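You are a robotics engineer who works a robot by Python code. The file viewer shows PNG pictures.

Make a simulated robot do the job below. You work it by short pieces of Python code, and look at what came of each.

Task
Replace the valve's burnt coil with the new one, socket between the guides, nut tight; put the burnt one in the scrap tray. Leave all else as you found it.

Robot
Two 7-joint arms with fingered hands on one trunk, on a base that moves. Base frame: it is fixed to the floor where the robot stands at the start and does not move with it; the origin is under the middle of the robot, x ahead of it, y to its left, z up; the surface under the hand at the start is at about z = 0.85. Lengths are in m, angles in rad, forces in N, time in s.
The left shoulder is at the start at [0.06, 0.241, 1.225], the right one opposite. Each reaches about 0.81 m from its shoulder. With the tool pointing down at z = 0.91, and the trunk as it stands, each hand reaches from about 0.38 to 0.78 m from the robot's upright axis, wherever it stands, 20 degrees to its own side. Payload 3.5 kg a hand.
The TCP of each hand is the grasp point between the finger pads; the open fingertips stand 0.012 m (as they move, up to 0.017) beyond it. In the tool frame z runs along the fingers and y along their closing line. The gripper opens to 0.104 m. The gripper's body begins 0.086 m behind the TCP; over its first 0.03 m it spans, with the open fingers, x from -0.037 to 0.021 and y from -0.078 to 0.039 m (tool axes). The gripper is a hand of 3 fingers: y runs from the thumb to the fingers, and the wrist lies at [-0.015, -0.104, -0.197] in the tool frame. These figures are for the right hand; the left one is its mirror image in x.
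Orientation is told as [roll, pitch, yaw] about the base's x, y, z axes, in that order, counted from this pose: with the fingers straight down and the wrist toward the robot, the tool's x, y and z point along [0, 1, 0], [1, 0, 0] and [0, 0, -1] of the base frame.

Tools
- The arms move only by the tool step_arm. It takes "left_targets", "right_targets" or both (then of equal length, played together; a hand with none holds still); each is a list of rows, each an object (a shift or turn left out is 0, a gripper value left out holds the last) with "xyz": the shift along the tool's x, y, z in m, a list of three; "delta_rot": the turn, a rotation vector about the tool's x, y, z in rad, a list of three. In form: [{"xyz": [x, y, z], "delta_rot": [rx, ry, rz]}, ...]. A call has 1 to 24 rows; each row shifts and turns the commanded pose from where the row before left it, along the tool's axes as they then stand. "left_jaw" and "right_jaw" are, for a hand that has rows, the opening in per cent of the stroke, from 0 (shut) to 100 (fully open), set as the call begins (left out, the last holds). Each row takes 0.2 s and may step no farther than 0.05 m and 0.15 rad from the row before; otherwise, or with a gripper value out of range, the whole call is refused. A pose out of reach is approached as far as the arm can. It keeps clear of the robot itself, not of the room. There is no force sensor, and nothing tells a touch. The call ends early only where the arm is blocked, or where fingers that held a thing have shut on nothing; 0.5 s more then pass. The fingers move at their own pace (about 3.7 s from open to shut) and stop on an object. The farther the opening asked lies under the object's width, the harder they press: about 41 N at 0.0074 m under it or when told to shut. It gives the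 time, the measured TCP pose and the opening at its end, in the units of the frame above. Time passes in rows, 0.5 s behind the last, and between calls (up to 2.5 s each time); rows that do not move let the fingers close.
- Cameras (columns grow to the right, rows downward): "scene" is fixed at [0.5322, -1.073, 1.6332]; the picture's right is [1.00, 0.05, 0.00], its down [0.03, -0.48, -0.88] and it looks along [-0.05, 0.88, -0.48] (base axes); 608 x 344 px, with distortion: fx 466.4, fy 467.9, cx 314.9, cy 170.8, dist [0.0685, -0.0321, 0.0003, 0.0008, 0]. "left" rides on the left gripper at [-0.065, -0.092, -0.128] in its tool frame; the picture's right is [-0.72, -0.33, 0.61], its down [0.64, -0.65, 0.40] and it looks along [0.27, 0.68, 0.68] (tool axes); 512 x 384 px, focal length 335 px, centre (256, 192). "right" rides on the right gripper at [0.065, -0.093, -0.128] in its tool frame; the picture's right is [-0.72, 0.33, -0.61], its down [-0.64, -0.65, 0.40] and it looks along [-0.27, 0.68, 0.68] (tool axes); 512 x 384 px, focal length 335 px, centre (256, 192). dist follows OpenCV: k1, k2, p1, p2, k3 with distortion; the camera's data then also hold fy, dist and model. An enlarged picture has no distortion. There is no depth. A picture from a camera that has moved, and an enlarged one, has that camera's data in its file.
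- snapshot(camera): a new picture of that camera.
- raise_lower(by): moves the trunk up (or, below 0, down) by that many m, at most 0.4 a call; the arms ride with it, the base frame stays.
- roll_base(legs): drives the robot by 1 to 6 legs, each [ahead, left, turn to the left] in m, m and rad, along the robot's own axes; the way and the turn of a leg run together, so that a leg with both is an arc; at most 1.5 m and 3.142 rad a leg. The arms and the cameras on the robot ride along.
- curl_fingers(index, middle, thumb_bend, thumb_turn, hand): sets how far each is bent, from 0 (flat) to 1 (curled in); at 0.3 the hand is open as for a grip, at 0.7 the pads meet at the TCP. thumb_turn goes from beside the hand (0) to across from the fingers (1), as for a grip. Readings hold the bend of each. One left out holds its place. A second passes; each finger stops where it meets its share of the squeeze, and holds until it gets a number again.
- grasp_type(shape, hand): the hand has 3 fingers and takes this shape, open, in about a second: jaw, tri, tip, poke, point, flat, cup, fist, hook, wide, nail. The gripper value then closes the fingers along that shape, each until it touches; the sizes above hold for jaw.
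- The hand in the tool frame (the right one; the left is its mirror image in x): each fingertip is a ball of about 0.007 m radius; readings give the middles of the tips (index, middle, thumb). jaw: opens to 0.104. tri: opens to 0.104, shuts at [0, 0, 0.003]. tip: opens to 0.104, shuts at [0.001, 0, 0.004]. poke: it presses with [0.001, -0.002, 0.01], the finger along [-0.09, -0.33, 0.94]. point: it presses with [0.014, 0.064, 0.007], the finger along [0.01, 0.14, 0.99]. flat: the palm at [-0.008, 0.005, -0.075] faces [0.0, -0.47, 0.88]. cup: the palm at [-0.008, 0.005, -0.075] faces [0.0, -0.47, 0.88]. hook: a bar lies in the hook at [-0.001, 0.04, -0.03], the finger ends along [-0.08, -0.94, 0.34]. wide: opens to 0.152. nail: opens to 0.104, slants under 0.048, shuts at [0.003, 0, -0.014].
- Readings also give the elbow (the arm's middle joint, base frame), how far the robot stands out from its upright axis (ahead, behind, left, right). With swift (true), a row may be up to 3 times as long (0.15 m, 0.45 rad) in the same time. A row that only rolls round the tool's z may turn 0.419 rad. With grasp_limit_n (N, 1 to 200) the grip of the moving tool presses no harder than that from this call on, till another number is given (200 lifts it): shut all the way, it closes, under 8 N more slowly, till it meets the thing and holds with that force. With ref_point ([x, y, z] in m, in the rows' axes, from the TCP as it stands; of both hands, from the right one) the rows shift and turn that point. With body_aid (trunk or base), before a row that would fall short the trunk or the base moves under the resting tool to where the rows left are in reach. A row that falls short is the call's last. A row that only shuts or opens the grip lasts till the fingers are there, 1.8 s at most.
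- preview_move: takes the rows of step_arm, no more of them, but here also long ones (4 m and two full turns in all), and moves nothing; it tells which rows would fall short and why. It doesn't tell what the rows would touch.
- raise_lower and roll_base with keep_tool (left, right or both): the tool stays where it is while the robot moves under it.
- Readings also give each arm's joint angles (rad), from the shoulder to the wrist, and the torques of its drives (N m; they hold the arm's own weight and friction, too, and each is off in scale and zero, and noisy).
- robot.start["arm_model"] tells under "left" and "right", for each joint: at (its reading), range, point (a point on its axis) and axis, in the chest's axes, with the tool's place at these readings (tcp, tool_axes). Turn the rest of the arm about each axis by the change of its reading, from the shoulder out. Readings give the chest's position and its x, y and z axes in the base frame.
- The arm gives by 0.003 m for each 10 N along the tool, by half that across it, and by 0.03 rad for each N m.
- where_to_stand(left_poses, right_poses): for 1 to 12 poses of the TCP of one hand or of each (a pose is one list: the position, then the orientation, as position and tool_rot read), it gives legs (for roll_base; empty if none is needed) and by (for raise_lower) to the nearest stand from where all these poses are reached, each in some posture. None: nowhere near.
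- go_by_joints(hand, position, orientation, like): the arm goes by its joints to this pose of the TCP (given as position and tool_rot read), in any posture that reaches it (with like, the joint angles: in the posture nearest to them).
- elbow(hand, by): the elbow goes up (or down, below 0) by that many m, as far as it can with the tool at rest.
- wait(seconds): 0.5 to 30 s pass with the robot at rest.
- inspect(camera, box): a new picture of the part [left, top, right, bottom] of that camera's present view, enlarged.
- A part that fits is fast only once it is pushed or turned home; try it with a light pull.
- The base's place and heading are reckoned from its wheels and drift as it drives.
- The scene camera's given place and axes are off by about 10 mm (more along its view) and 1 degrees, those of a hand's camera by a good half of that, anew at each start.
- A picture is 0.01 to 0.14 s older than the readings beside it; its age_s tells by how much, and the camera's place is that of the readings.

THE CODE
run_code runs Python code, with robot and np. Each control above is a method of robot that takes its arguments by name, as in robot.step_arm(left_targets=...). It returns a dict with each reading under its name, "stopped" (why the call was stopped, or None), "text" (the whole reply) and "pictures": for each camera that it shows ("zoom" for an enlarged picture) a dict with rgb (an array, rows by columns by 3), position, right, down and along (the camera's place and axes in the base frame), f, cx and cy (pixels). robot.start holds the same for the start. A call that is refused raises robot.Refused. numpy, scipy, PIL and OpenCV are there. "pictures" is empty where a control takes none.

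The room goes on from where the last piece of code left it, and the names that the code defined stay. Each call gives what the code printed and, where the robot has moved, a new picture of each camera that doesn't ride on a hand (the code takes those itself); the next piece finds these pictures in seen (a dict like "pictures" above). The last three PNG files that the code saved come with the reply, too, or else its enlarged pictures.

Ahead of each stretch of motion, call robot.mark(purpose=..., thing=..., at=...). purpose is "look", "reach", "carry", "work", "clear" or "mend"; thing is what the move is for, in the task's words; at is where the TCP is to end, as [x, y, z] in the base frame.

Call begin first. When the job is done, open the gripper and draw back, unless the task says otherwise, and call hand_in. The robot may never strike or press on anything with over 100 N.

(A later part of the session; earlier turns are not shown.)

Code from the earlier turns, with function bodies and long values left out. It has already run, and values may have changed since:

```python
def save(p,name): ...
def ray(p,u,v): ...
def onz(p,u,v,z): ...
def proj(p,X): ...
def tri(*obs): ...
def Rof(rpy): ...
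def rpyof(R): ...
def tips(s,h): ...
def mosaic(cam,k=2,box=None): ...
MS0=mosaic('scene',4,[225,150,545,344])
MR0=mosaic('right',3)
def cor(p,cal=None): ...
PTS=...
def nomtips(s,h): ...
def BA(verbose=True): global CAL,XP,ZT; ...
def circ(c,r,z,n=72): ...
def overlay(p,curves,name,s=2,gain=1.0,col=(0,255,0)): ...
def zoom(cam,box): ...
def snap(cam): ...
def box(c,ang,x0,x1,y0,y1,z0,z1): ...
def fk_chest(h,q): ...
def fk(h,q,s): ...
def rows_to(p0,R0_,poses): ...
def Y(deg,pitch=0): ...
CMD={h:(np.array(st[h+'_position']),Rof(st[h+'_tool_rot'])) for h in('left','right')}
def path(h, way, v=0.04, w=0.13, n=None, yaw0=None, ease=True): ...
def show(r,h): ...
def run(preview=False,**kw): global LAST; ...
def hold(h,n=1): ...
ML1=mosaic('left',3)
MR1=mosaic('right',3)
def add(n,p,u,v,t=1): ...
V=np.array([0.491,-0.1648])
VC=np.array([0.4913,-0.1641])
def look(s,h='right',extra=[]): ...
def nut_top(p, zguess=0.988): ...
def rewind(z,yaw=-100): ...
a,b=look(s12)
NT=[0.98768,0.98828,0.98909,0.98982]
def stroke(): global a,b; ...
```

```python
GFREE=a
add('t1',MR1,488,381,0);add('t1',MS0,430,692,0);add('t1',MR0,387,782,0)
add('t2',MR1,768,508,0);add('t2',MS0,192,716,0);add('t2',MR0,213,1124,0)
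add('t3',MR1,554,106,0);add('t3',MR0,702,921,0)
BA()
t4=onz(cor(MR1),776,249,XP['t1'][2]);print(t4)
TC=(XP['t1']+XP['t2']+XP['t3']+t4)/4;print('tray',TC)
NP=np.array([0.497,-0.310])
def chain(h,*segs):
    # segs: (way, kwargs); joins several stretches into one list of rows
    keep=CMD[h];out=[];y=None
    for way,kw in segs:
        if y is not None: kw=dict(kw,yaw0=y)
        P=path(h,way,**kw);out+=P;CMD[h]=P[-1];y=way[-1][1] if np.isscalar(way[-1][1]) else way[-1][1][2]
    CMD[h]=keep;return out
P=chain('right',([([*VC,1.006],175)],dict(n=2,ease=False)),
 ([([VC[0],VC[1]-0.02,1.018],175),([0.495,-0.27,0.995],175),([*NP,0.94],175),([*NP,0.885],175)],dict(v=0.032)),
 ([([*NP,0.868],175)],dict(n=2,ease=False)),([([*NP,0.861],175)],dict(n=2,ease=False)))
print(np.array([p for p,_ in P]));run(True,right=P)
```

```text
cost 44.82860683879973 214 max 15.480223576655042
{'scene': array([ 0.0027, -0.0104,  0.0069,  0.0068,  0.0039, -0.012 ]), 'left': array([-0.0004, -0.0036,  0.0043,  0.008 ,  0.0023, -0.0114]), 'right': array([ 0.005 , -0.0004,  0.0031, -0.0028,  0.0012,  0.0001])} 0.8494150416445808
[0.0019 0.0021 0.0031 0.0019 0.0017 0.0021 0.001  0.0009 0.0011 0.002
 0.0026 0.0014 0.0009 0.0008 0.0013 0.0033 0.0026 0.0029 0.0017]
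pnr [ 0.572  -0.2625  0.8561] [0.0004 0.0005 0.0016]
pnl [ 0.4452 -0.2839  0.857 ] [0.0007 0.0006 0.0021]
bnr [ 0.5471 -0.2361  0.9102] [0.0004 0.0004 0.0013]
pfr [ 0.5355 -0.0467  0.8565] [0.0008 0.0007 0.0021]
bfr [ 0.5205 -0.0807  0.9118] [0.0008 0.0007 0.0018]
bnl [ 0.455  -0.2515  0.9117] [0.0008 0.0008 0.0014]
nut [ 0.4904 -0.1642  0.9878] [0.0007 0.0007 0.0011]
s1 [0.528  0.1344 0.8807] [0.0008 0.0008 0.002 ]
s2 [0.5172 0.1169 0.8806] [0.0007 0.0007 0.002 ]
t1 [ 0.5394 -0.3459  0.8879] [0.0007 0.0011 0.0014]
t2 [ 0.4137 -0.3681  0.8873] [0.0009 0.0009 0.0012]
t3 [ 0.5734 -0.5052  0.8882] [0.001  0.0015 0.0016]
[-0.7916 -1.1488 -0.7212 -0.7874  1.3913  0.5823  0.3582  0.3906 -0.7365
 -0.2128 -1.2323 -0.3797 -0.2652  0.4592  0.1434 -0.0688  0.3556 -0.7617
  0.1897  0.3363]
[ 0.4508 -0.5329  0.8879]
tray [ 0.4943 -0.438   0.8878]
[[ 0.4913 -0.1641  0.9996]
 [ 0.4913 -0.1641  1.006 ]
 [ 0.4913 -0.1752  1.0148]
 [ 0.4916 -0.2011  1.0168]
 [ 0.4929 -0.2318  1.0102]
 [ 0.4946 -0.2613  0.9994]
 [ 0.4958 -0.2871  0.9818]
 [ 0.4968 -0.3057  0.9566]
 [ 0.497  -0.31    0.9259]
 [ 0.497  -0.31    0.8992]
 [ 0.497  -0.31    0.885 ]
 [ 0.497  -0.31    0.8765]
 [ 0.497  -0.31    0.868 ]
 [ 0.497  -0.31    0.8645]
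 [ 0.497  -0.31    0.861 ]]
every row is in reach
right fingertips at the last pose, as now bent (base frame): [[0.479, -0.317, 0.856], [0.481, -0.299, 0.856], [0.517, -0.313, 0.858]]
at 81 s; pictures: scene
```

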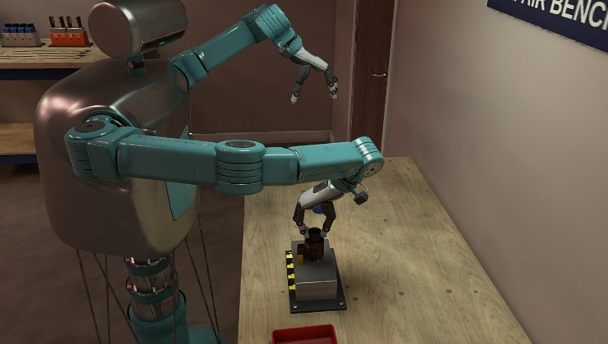

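```python
robot.mark(purpose='carry',thing='nut',at=[0.497,-0.310,0.860])
s16=run(right=P)
a=zoom('right',[130,170,330,350]);b=zoom('scene',[275,285,365,344])
overlay(a,[t[None] for t in tips(s16,'right')],'a.png',2,1.6);overlay(b,[circ(s16['right_position'],0.016,ZT)],'b.png',2,1.6)
c=zoom('scene',[280,215,350,265]);overlay(c,[],'c.png',2,1.6);STEM0=c
for n in PTS:
    for p,u,v in PTS[n][1]:
        e=(proj(cor(p),XP[n])[0]-[u,v])/p['f']*1000
        if np.abs(e).max()>2: print(n,p['cam'],u,v,e)
```

```text
right t 83.9 stop None pos [0.4958, -0.3118, 0.8621] cmd [ 0.497 -0.31   0.861] rot [  0.    0.2 174.8] cmd [  0.   0. 175.] open 0.0179
  tips [[0.0064, 0.0175, 0.0047], [-0.0124, 0.016, 0.0029], [0.0003, -0.0198, 0.0015]] bend [0.63, 0.63, 0.58, 1.0]
  q [1.475, 0.391, -1.899, 0.604, 1.979, -1.803, -2.866] tau [11.58, -0.42, 2.23, -1.35, -0.04, 0.24, -0.15] chest [0.0383, 0.0011, 1.2295] base [0.001, 0.0033, -0.002]
nut right 579 838 [2.0916 3.8414]
nut right 247.5 208.0 [-2.3141 -2.4427]
t1 right 488 381 [-0.0758 -2.345 ]
t1 right 387 782 [-3.1764 -0.1583]
t2 right 768 508 [-0.0288 15.4802]
t2 scene 192 716 [-3.1794 -0.6811]
at 84 s; pictures: scene, a.png, b.png, c.png
```

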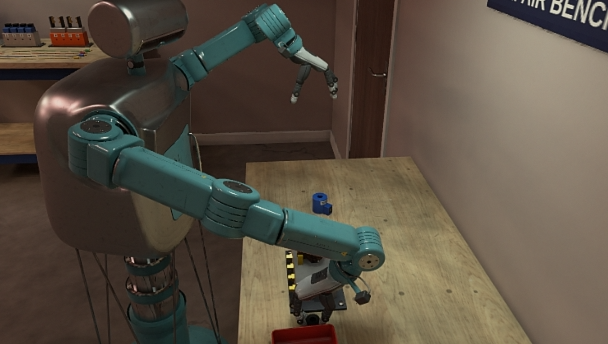

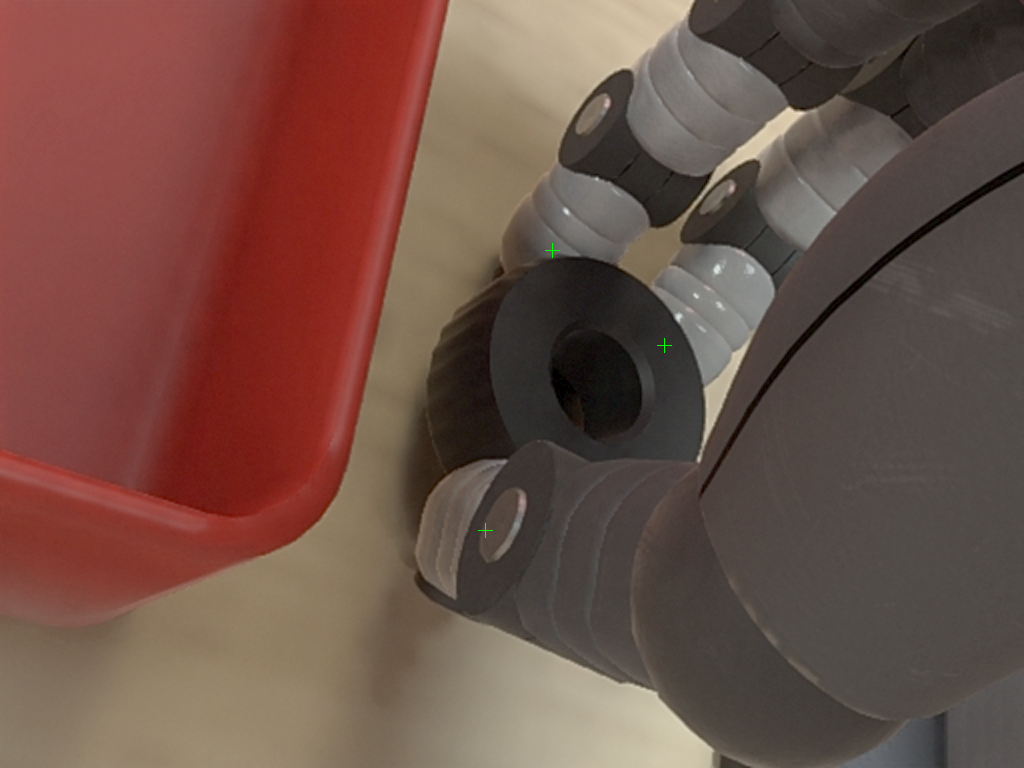

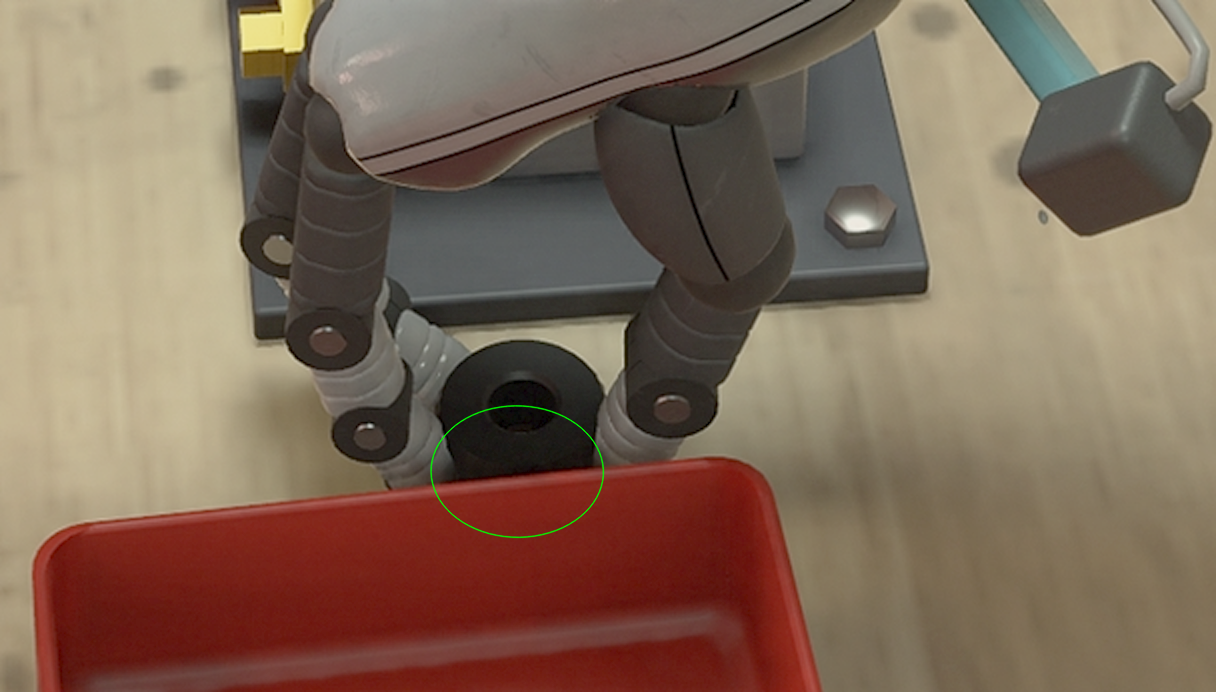

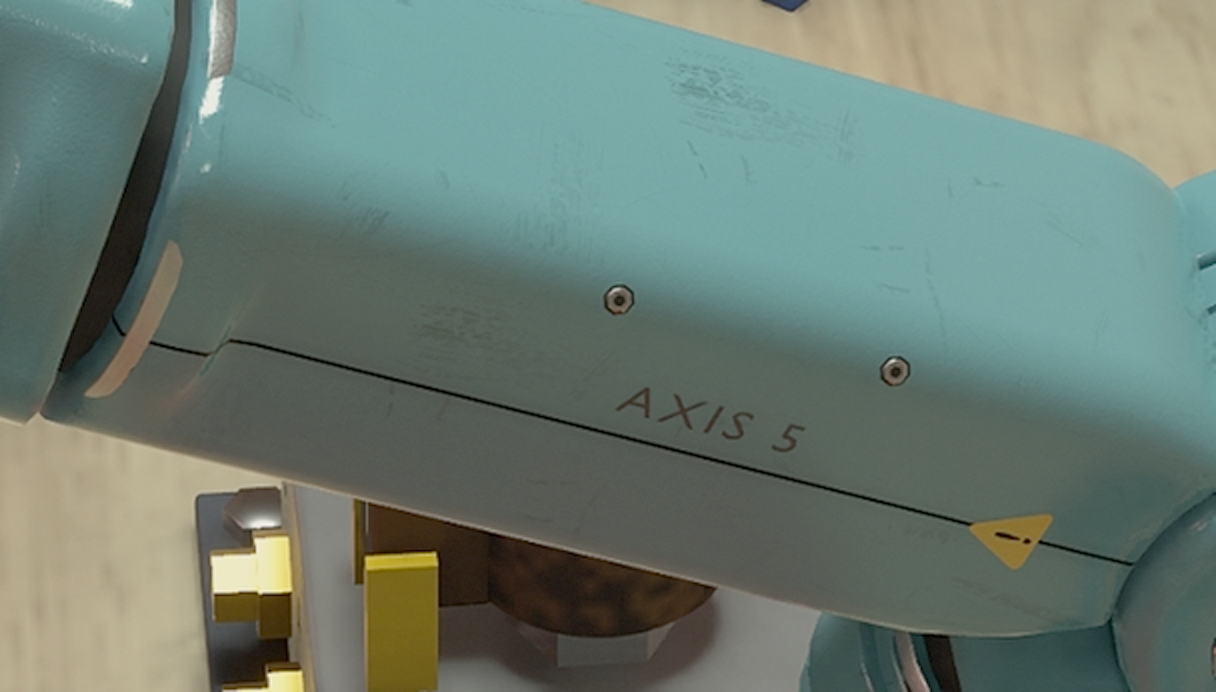

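```python
NUTDOWN=(a,s16)
for n in('t1','t2','t3'): PTS.pop(n)
BA(False)
robot.mark(purpose='reach',thing='burnt coil',at=[0.4906,-0.1645,0.958])
P=[([*NP,0.861+0.0003*i],Y(175)) for i in(1,2,3,4)]
keep=CMD['right'];CMD['right']=(np.array(P[-1][0]),P[-1][1])
P+=chain('right',([([*NP,0.93],172),([0.495,-0.275,1.005],145),([0.492,-0.2,1.03],112),([*VC,1.012],99)],dict(v=0.032,w=0.14)),
   ([([*VC,0.959],99)],dict(n=6)))
CMD['right']=keep
print(len(P));print(np.array([[*p,np.degrees(rpyof(R)[2])] for p,R in P]));run(True,right=P[:24])
```

```text
23
[[  0.497   -0.31     0.8613 175.    ]
 [  0.497   -0.31     0.8616 175.    ]
 [  0.497   -0.31     0.8619 175.    ]
 [  0.497   -0.31     0.8622 175.    ]
 [  0.497   -0.31     0.8764 174.8579]
 [  0.497   -0.31     0.9032 173.8663]
 [  0.497   -0.3098   0.9348 171.4877]
 [  0.4966  -0.3027   0.9641 164.6524]
 [  0.4959  -0.2924   0.9845 156.7425]
 [  0.4953  -0.281    0.9996 148.8325]
 [  0.4946  -0.2678   1.0099 140.9226]
 [  0.4939  -0.2516   1.0184 133.0127]
 [  0.4931  -0.233    1.0251 125.1028]
 [  0.4924  -0.2132   1.0292 117.1928]
 [  0.4918  -0.193    1.0289 109.2829]
 [  0.4915  -0.1744   1.019  102.5595]
 [  0.4913  -0.1641   1.012   99.    ]
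 [  0.4913  -0.1641   1.0068  99.    ]
 [  0.4913  -0.1641   0.997   99.    ]
 [  0.4913  -0.1641   0.9855  99.    ]
 [  0.4913  -0.1641   0.974   99.    ]
 [  0.4913  -0.1641   0.9642  99.    ]
 [  0.4913  -0.1641   0.959   99.    ]]
every row is in reach
right fingertips at the last pose, as now bent (base frame): [[0.482, -0.149, 0.954], [0.502, -0.147, 0.955], [0.494, -0.185, 0.956]]
at 84 s; pictures: scene
```

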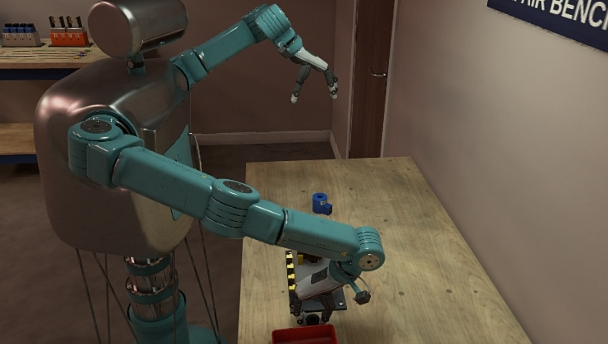

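```python
s17=run(right=P,right_jaw=80)
a=zoom('right',[110,110,350,350]);b=zoom('scene',[275,285,365,344]);c=zoom('scene',[280,215,350,265])
overlay(a,[t[None] for t in tips(s17,'right')]+[circ(V,0.0225,0.973)],'a.png',2,1.6);overlay(b,[circ(s16['right_position'],0.016,ZT+0.014)],'b.png',2,1.6);overlay(c,[],'c.png',2,1.6);
```

```text
right t 90.2 stop None pos [0.4914, -0.165, 0.9569] cmd [ 0.4913 -0.1641  0.959 ] rot [-0.1  0.  98.8] cmd [ 0.  0. 99.] open 0.0833
  tips [[0.0062, 0.0493, 0.004], [-0.0109, 0.0493, 0.0038], [0.0004, -0.0504, 0.0029]] bend [0.38, 0.38, 0.38, 0.98]
  q [1.702, 0.74, -1.843, 1.471, 2.246, -1.026, -1.257] tau [12.68, -0.53, 6.21, -0.38, 0.41, 0.15, 0.0] chest [0.0388, 0.0008, 1.2292] base [0.001, 0.0033, -0.002]
at 90 s; pictures: scene, a.png, b.png, c.png
```

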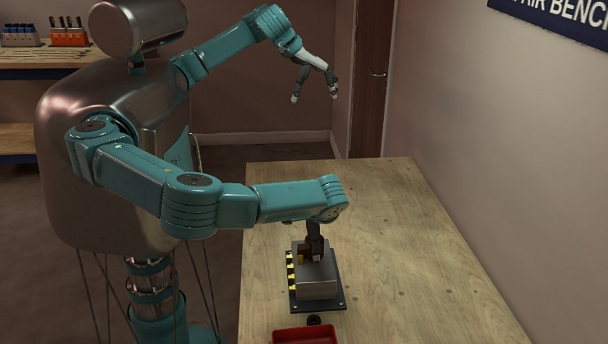

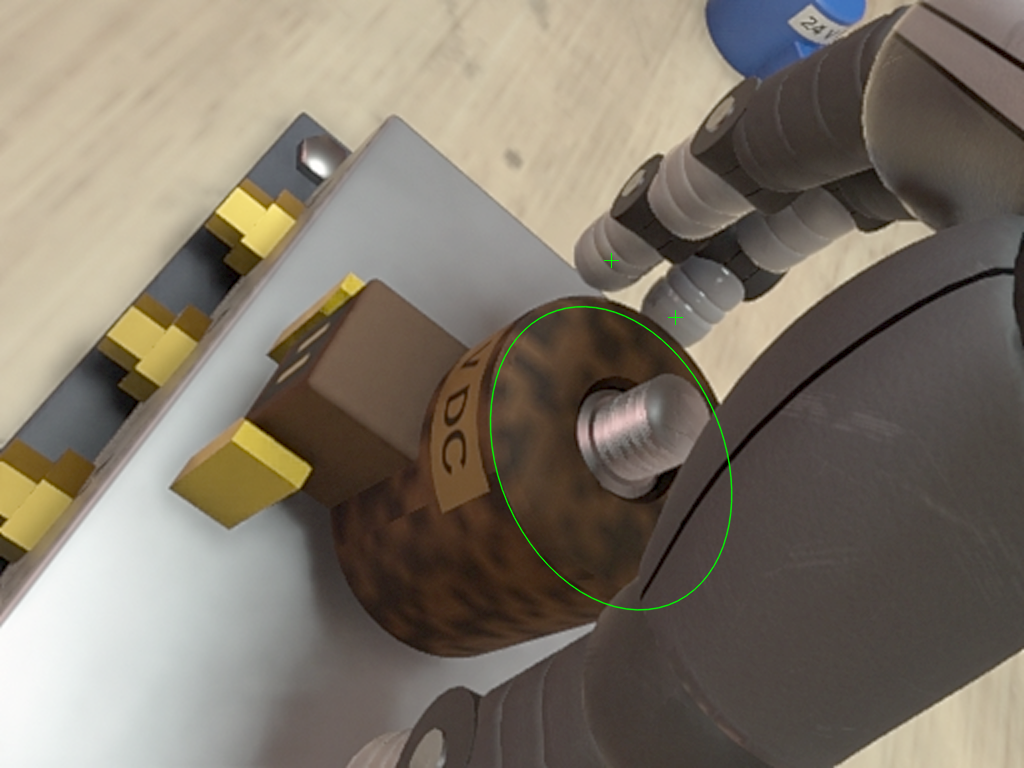

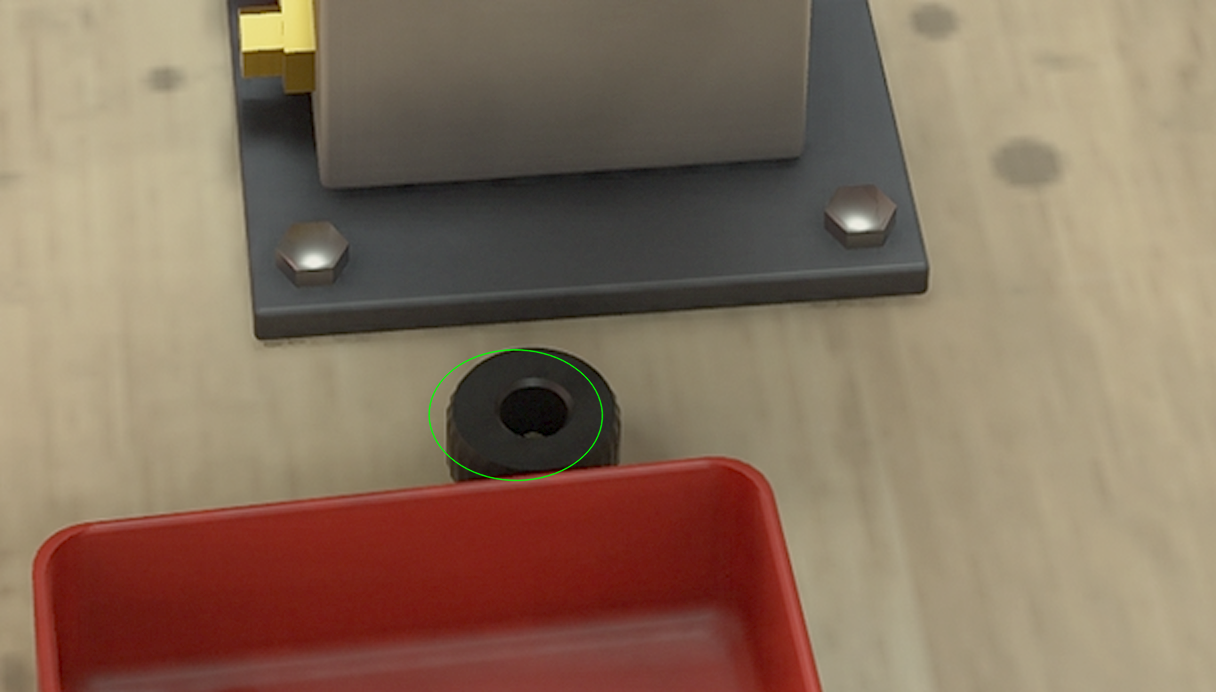

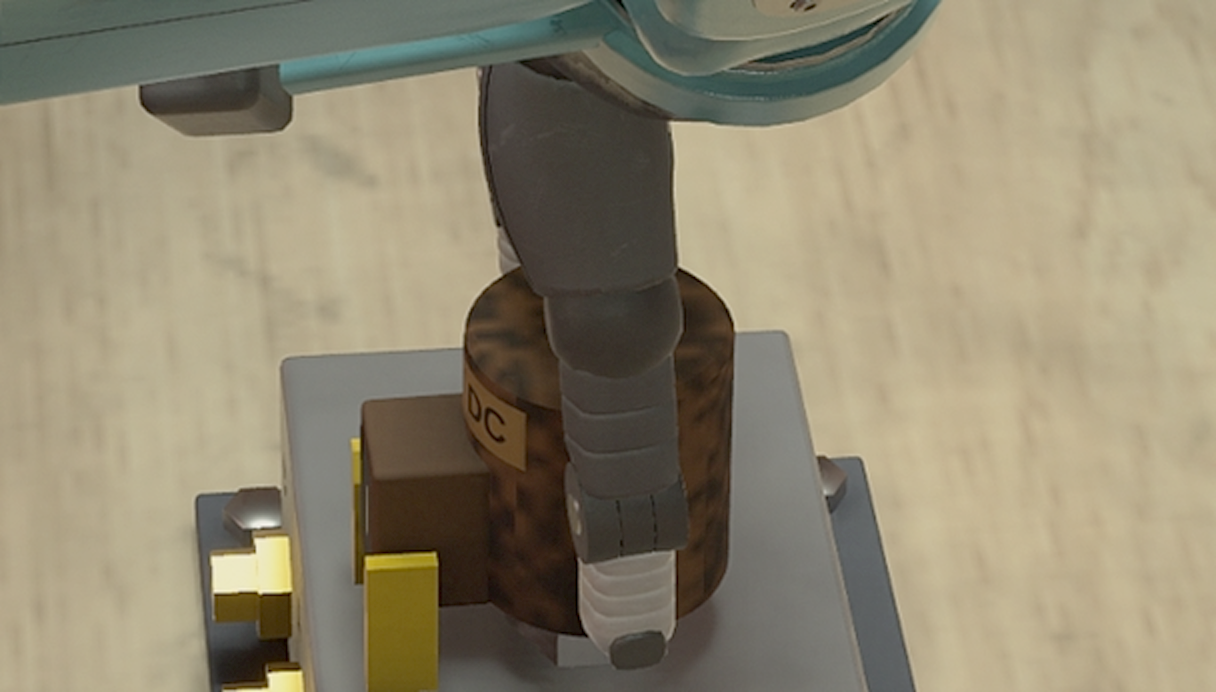

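```python
COIL_R=a;NUTS=b
robot.mark(purpose='carry',thing='burnt coil',at=[0.4906,-0.1645,1.033])
P=hold('right')+path('right',[([*VC,1.035],99)],n=9)
s18=run(right=P,right_jaw=0)
a=zoom('right',[50,130,350,355]);c=zoom('scene',[270,195,360,265])
overlay(a,[t[None] for t in tips(s18,'right')]+[circ(V,0.006,0.984)],'a.png',2,1.6);overlay(c,[],'c.png',2,1.6);
```

```text
right t 94.5 stop None pos [0.4928, -0.1646, 1.0331] cmd [ 0.4913 -0.1641  1.035 ] rot [-0.1  0.  98.8] cmd [ 0.  0. 99.] open 0.0317
  tips [[0.0069, 0.0266, 0.0035], [-0.0111, 0.0258, 0.0028], [0.0011, -0.0255, 0.0031]] bend [0.56, 0.56, 0.55, 1.0]
  q [1.864, 0.757, -1.831, 1.504, 2.306, -1.136, -1.175] tau [13.99, -1.73, 6.94, -1.28, 0.75, 0.25, 0.01] chest [0.04, -0.0009, 1.2275] base [0.001, 0.0033, -0.002]
at 95 s; pictures: scene, a.png, c.png
```

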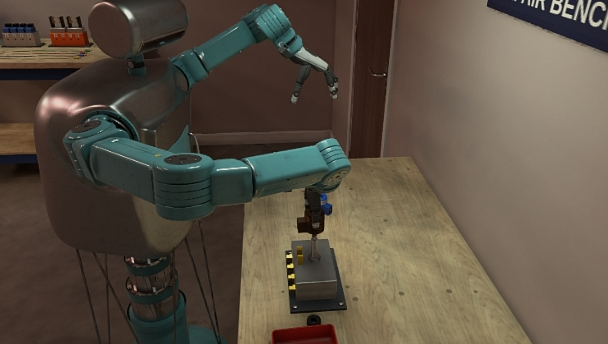

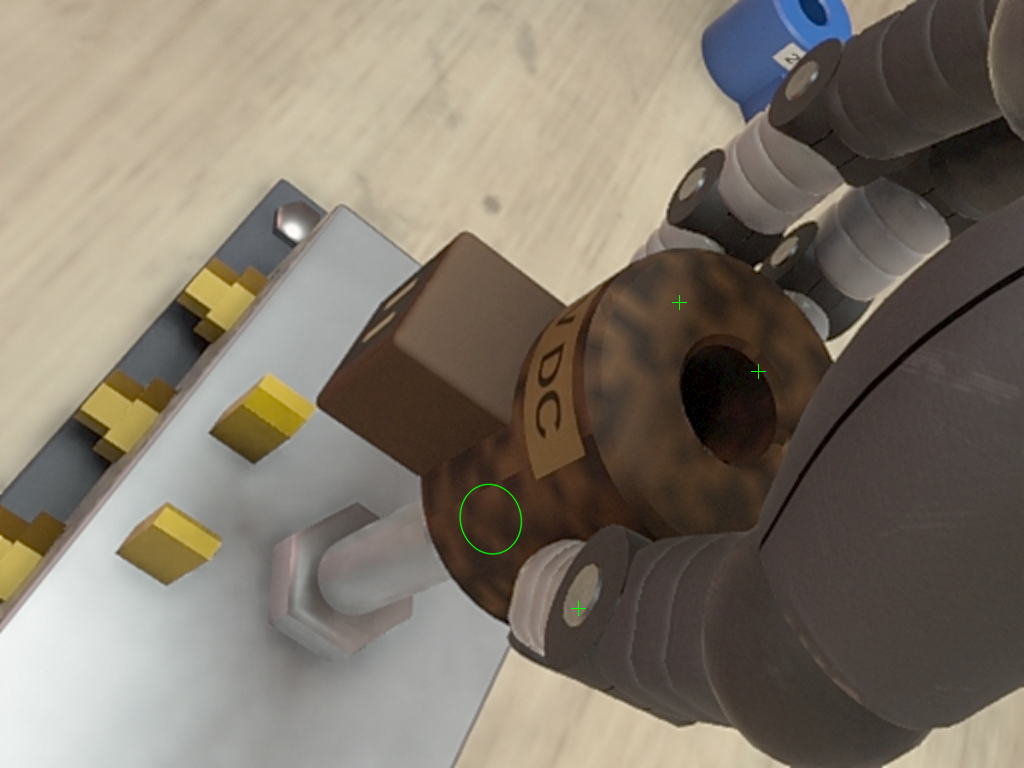

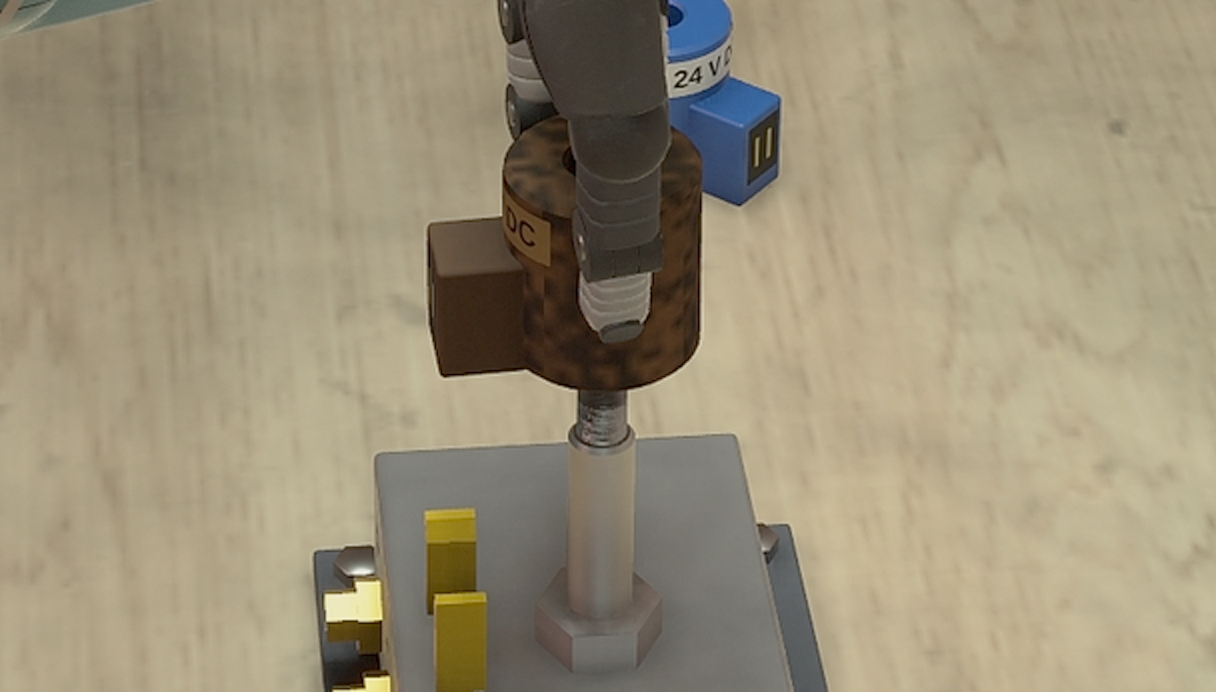

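```python
BURNT_IN_HAND=a;STEM1=c
print(onz(cor(ML1),1274,970,ZT+0.0485),XP['s1'],XP['s2'])
NC=onz(cor(ML1),1274,970,ZT+0.0485)[:2]
m=(XP['s1']+XP['s2'])[:2]/2-NC;NA=np.arctan2(m[1],m[0]);print(np.degrees(NA),np.linalg.norm(m))
def coil(c,ang,z0): return [circ(c,0.022,z0+0.0485),circ(c,0.0085,z0+0.0485),circ(c,0.023,z0+0.001)]+box(c,ang,0.02,0.040,-0.011,0.011,z0+0.002,z0+0.031)
zl=zoom('left',[370,270,490,360]);overlay(zl,coil(NC,NA,ZT),'a.png',2,1.2)
GY=np.degrees(NA)+90
PR=chain('right',([([0.494,-0.25,1.03],101),([0.501,-0.41,0.985],108),([0.502,-0.437,0.91],110)],dict(v=0.036)),([([0.502,-0.437,0.893],110)],dict(n=2,ease=False)),([([0.502,-0.437,0.887],110)],dict(n=2,ease=False)))
PL=path('left',[([*NC,0.945],GY)],n=len(PR))
print(np.array([p for p,_ in PR]));run(True,right=PR,left=PL)
run(True,left=[([*NC,0.945],Y(GY)),([*NC,0.883],Y(GY)),([*NC,0.95],Y(GY)),([0.49,0.07,1.02],Y(20)),([0.49,-0.03,1.04],Y(-30)),([*V,1.04],Y(-81)),([*V,0.955],Y(-81))])
```

```text
[0.4896 0.1475 0.8975] [0.5284 0.1345 0.8802] [0.5176 0.1169 0.8801]
-33.12547309346142 0.03982118739716085
[[ 0.4917 -0.1798  1.0348]
 [ 0.4926 -0.2095  1.0333]
 [ 0.4938 -0.2443  1.0305]
 [ 0.4951 -0.2789  1.0267]
 [ 0.4966 -0.3134  1.021 ]
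 [ 0.4982 -0.3474  1.0132]
 [ 0.4997 -0.3805  1.0023]
 [ 0.501  -0.4104  0.9846]
 [ 0.5017 -0.427   0.9542]
 [ 0.5019 -0.4346  0.9255]
 [ 0.502  -0.437   0.91  ]
 [ 0.502  -0.437   0.9015]
 [ 0.502  -0.437   0.893 ]
 [ 0.502  -0.437   0.89  ]
 [ 0.502  -0.437   0.887 ]]
right hand would fall short: row 13 (row 13: the arm is stretched; short by 0.009 m and 0.0 rad; the last pose is in reach with the trunk moved by -0.15 m; with body_aid the robot looks for a place from which the rows are in reach)
left fingertips at the last pose, as now bent (base frame): [[0.526, 0.194, 0.942], [0.512, 0.204, 0.941], [0.457, 0.099, 0.943]]
right fingertips at the last pose, as now bent (base frame): [[0.487, -0.416, 0.882], [0.504, -0.411, 0.882], [0.51, -0.463, 0.883]]
every row is in reach
left fingertips at the last pose, as now bent (base frame): [[0.495, -0.222, 0.952], [0.512, -0.221, 0.951], [0.482, -0.106, 0.953]]
at 95 s; pictures: scene, a.png
```

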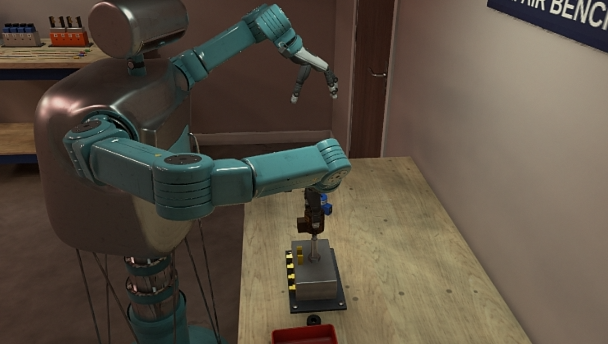

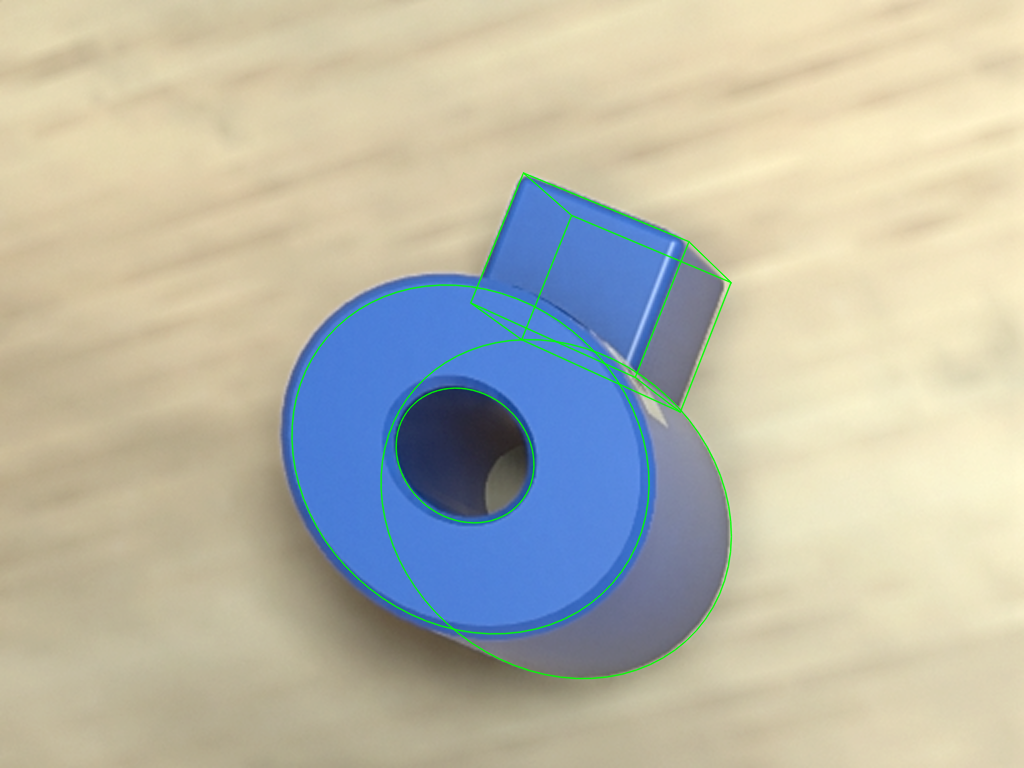

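```python
TP=[0.494,-0.426]
PR=chain('right',([([0.492,-0.25,1.03],98),([0.494,-0.40,0.985],95),([*TP,0.91],94)],dict(v=0.036)),([([*TP,0.893],94)],dict(n=2,ease=False)),([([*TP,0.8865],94)],dict(n=2,ease=False)))
PL=path('left',[([*NC,0.945],GY)],n=len(PR))
t=robot.preview_move(right_targets=rows_to(*CMD['right'],PR),left_targets=rows_to(*CMD['left'],PL))['text'];print(t)
assert t.startswith('every')
robot.mark(purpose='carry',thing='burnt coil',at=[*TP,0.885])
s19=run(right=PR,left=PL,left_jaw=80)
a=snap('right');overlay(a,[],'a.png',2,1.3)
b=zoom('left',[230,180,470,360]);overlay(b,coil(NC,NA,ZT)+[t[None] for t in tips(s19,'left')],'b.png',2,1.2)
c=zoom('scene',[270,150,370,225]);overlay(c,coil(NC,NA,ZT)+[t[None] for t in tips(s19,'left')],'c.png',2,1.4);
```

```text
every row is in reach
left fingertips at the last pose, as now bent (base frame): [[0.526, 0.194, 0.942], [0.512, 0.204, 0.941], [0.457, 0.099, 0.943]]
right fingertips at the last pose, as now bent (base frame): [[0.485, -0.402, 0.882], [0.503, -0.401, 0.882], [0.495, -0.453, 0.883]]
left t 98.0 stop None pos [0.4884, 0.1468, 0.9433] cmd [0.4896 0.1475 0.945 ] rot [ 0.2  0.1 56.7] cmd [ 0.   0.  56.9] open 0.0844
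  tips [[-0.0063, 0.0479, 0.0039], [0.0107, 0.0482, 0.0041], [-0.0004, -0.0501, 0.0031]] bend [0.38, 0.38, 0.37, 0.99]
  q [1.791, 0.347, -1.979, 1.789, 1.178, -1.686, 2.463] tau [13.47, -0.34, 6.17, -1.33, -0.37, -0.39, -0.05] chest [0.04, -0.0004, 1.2263] base [0.001, 0.0033, -0.002]
right t 98.0 stop None pos [0.4949, -0.4268, 0.8873] cmd [ 0.494  -0.426   0.8865] rot [ 0.1  0.1 94.1] cmd [ 0.  0. 94.] open 0.0321
  tips [[0.0015, 0.0246, 0.0032], [-0.0116, 0.0244, 0.0036], [0.0025, -0.0271, 0.0036]] bend [0.56, 0.57, 0.55, 1.0]
  q [1.473, 0.911, -1.782, 0.78, 2.388, -1.417, -1.958] tau [11.72, 1.81, 3.67, -0.68, 0.38, -0.13, 0.03] chest [0.04, -0.0004, 1.2263] base [0.001, 0.0033, -0.002]
at 98 s; pictures: scene, a.png, b.png, c.png
```

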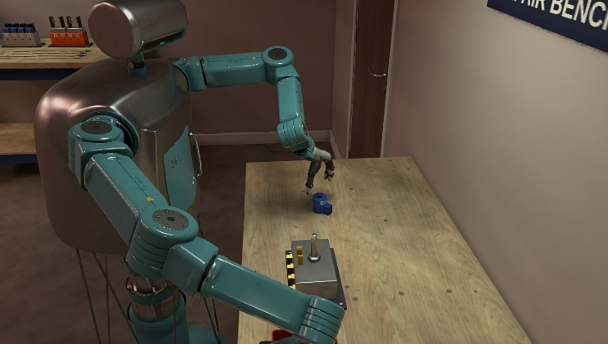

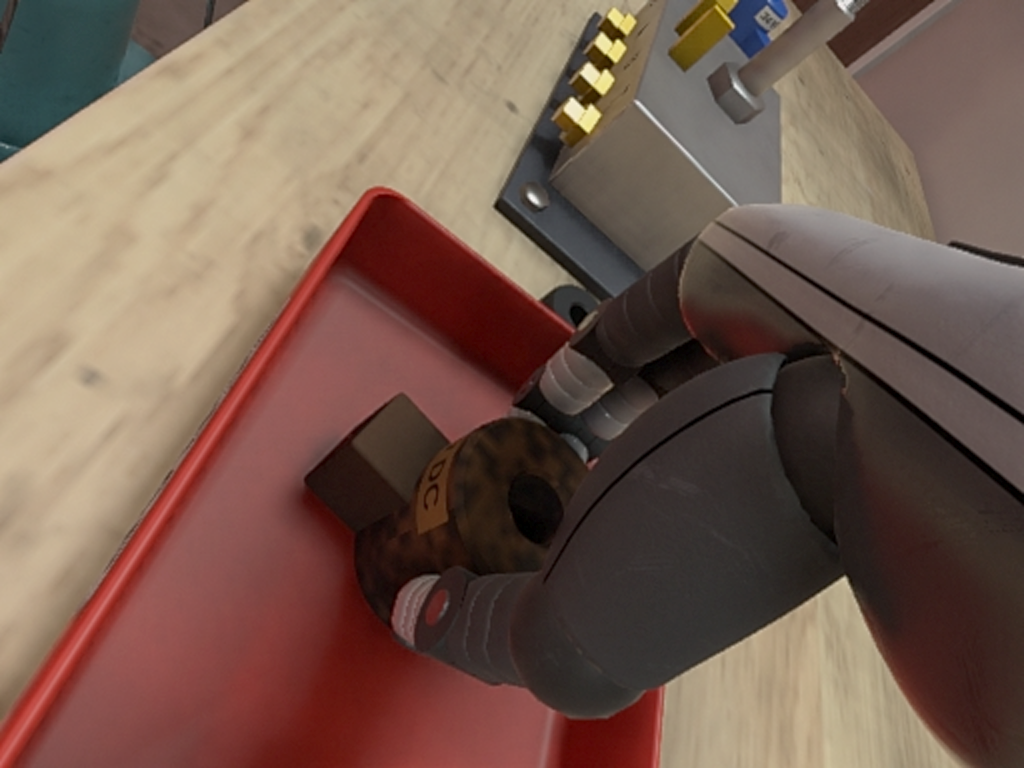

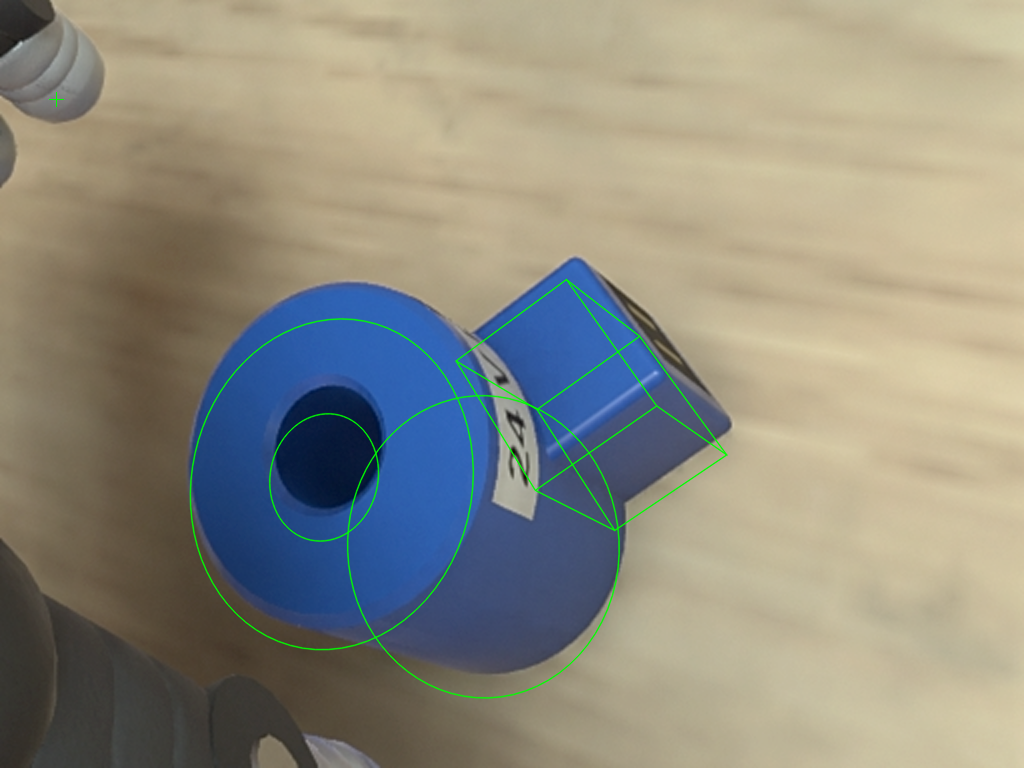

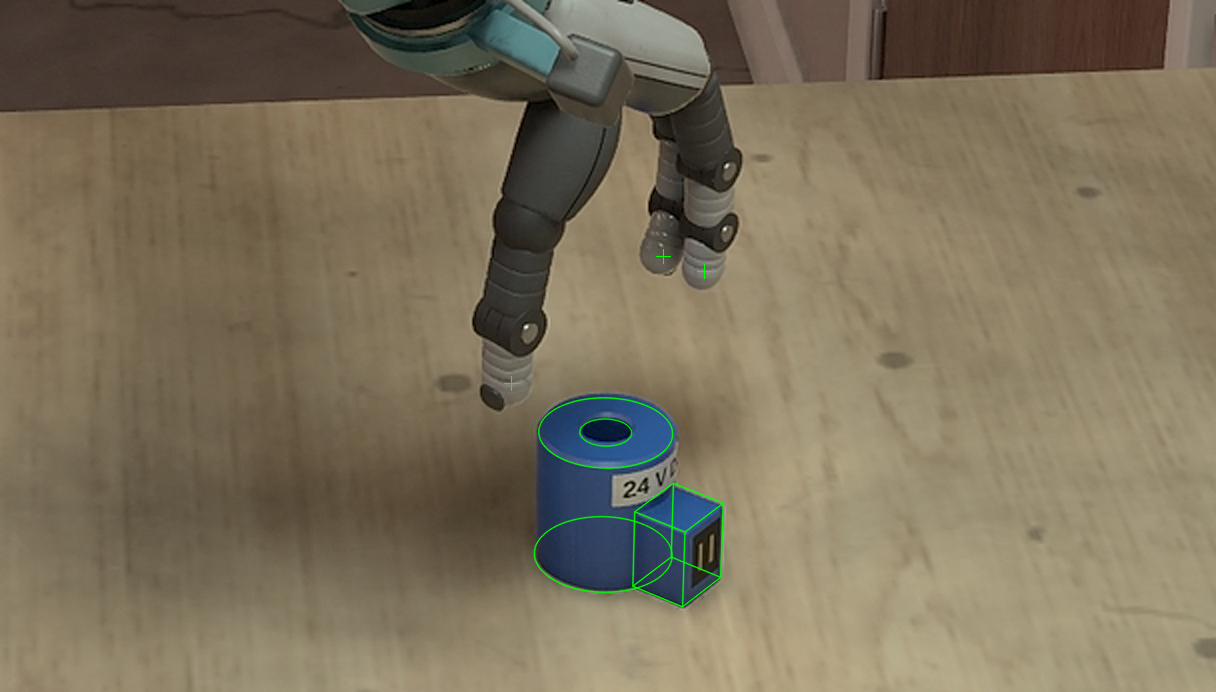

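```python
LB2=b;SC2=c
ML2=mosaic('left',3);MR2=mosaic('right',3)
save(ML2,'a.png');save(MR2,'b.png')
ST=zoom('scene',[280,222,350,272]);overlay(ST,[],'c.png',2,1.5);
print(ML2['position'],LB2['position'])
for n in 'FGHIJKLMNOPQ': print(n,proj(cor(ML2),XP[n]).round(0))
```

```text
[0.4946 0.0335 1.0719] [0.4946 0.0335 1.0719]
F [[1509.  176.]]
G [[1916.  222.]]
H [[1158.  366.]]
I [[1081.  146.]]
J [[1059. -102.]]
K [[797. 468.]]
L [[662. 286.]]
M [[728. 146.]]
N [[755.  57.]]
O [[627. 172.]]
P [[511. 528.]]
Q [[639. 938.]]
at 98 s; pictures: a.png, b.png, c.png
```

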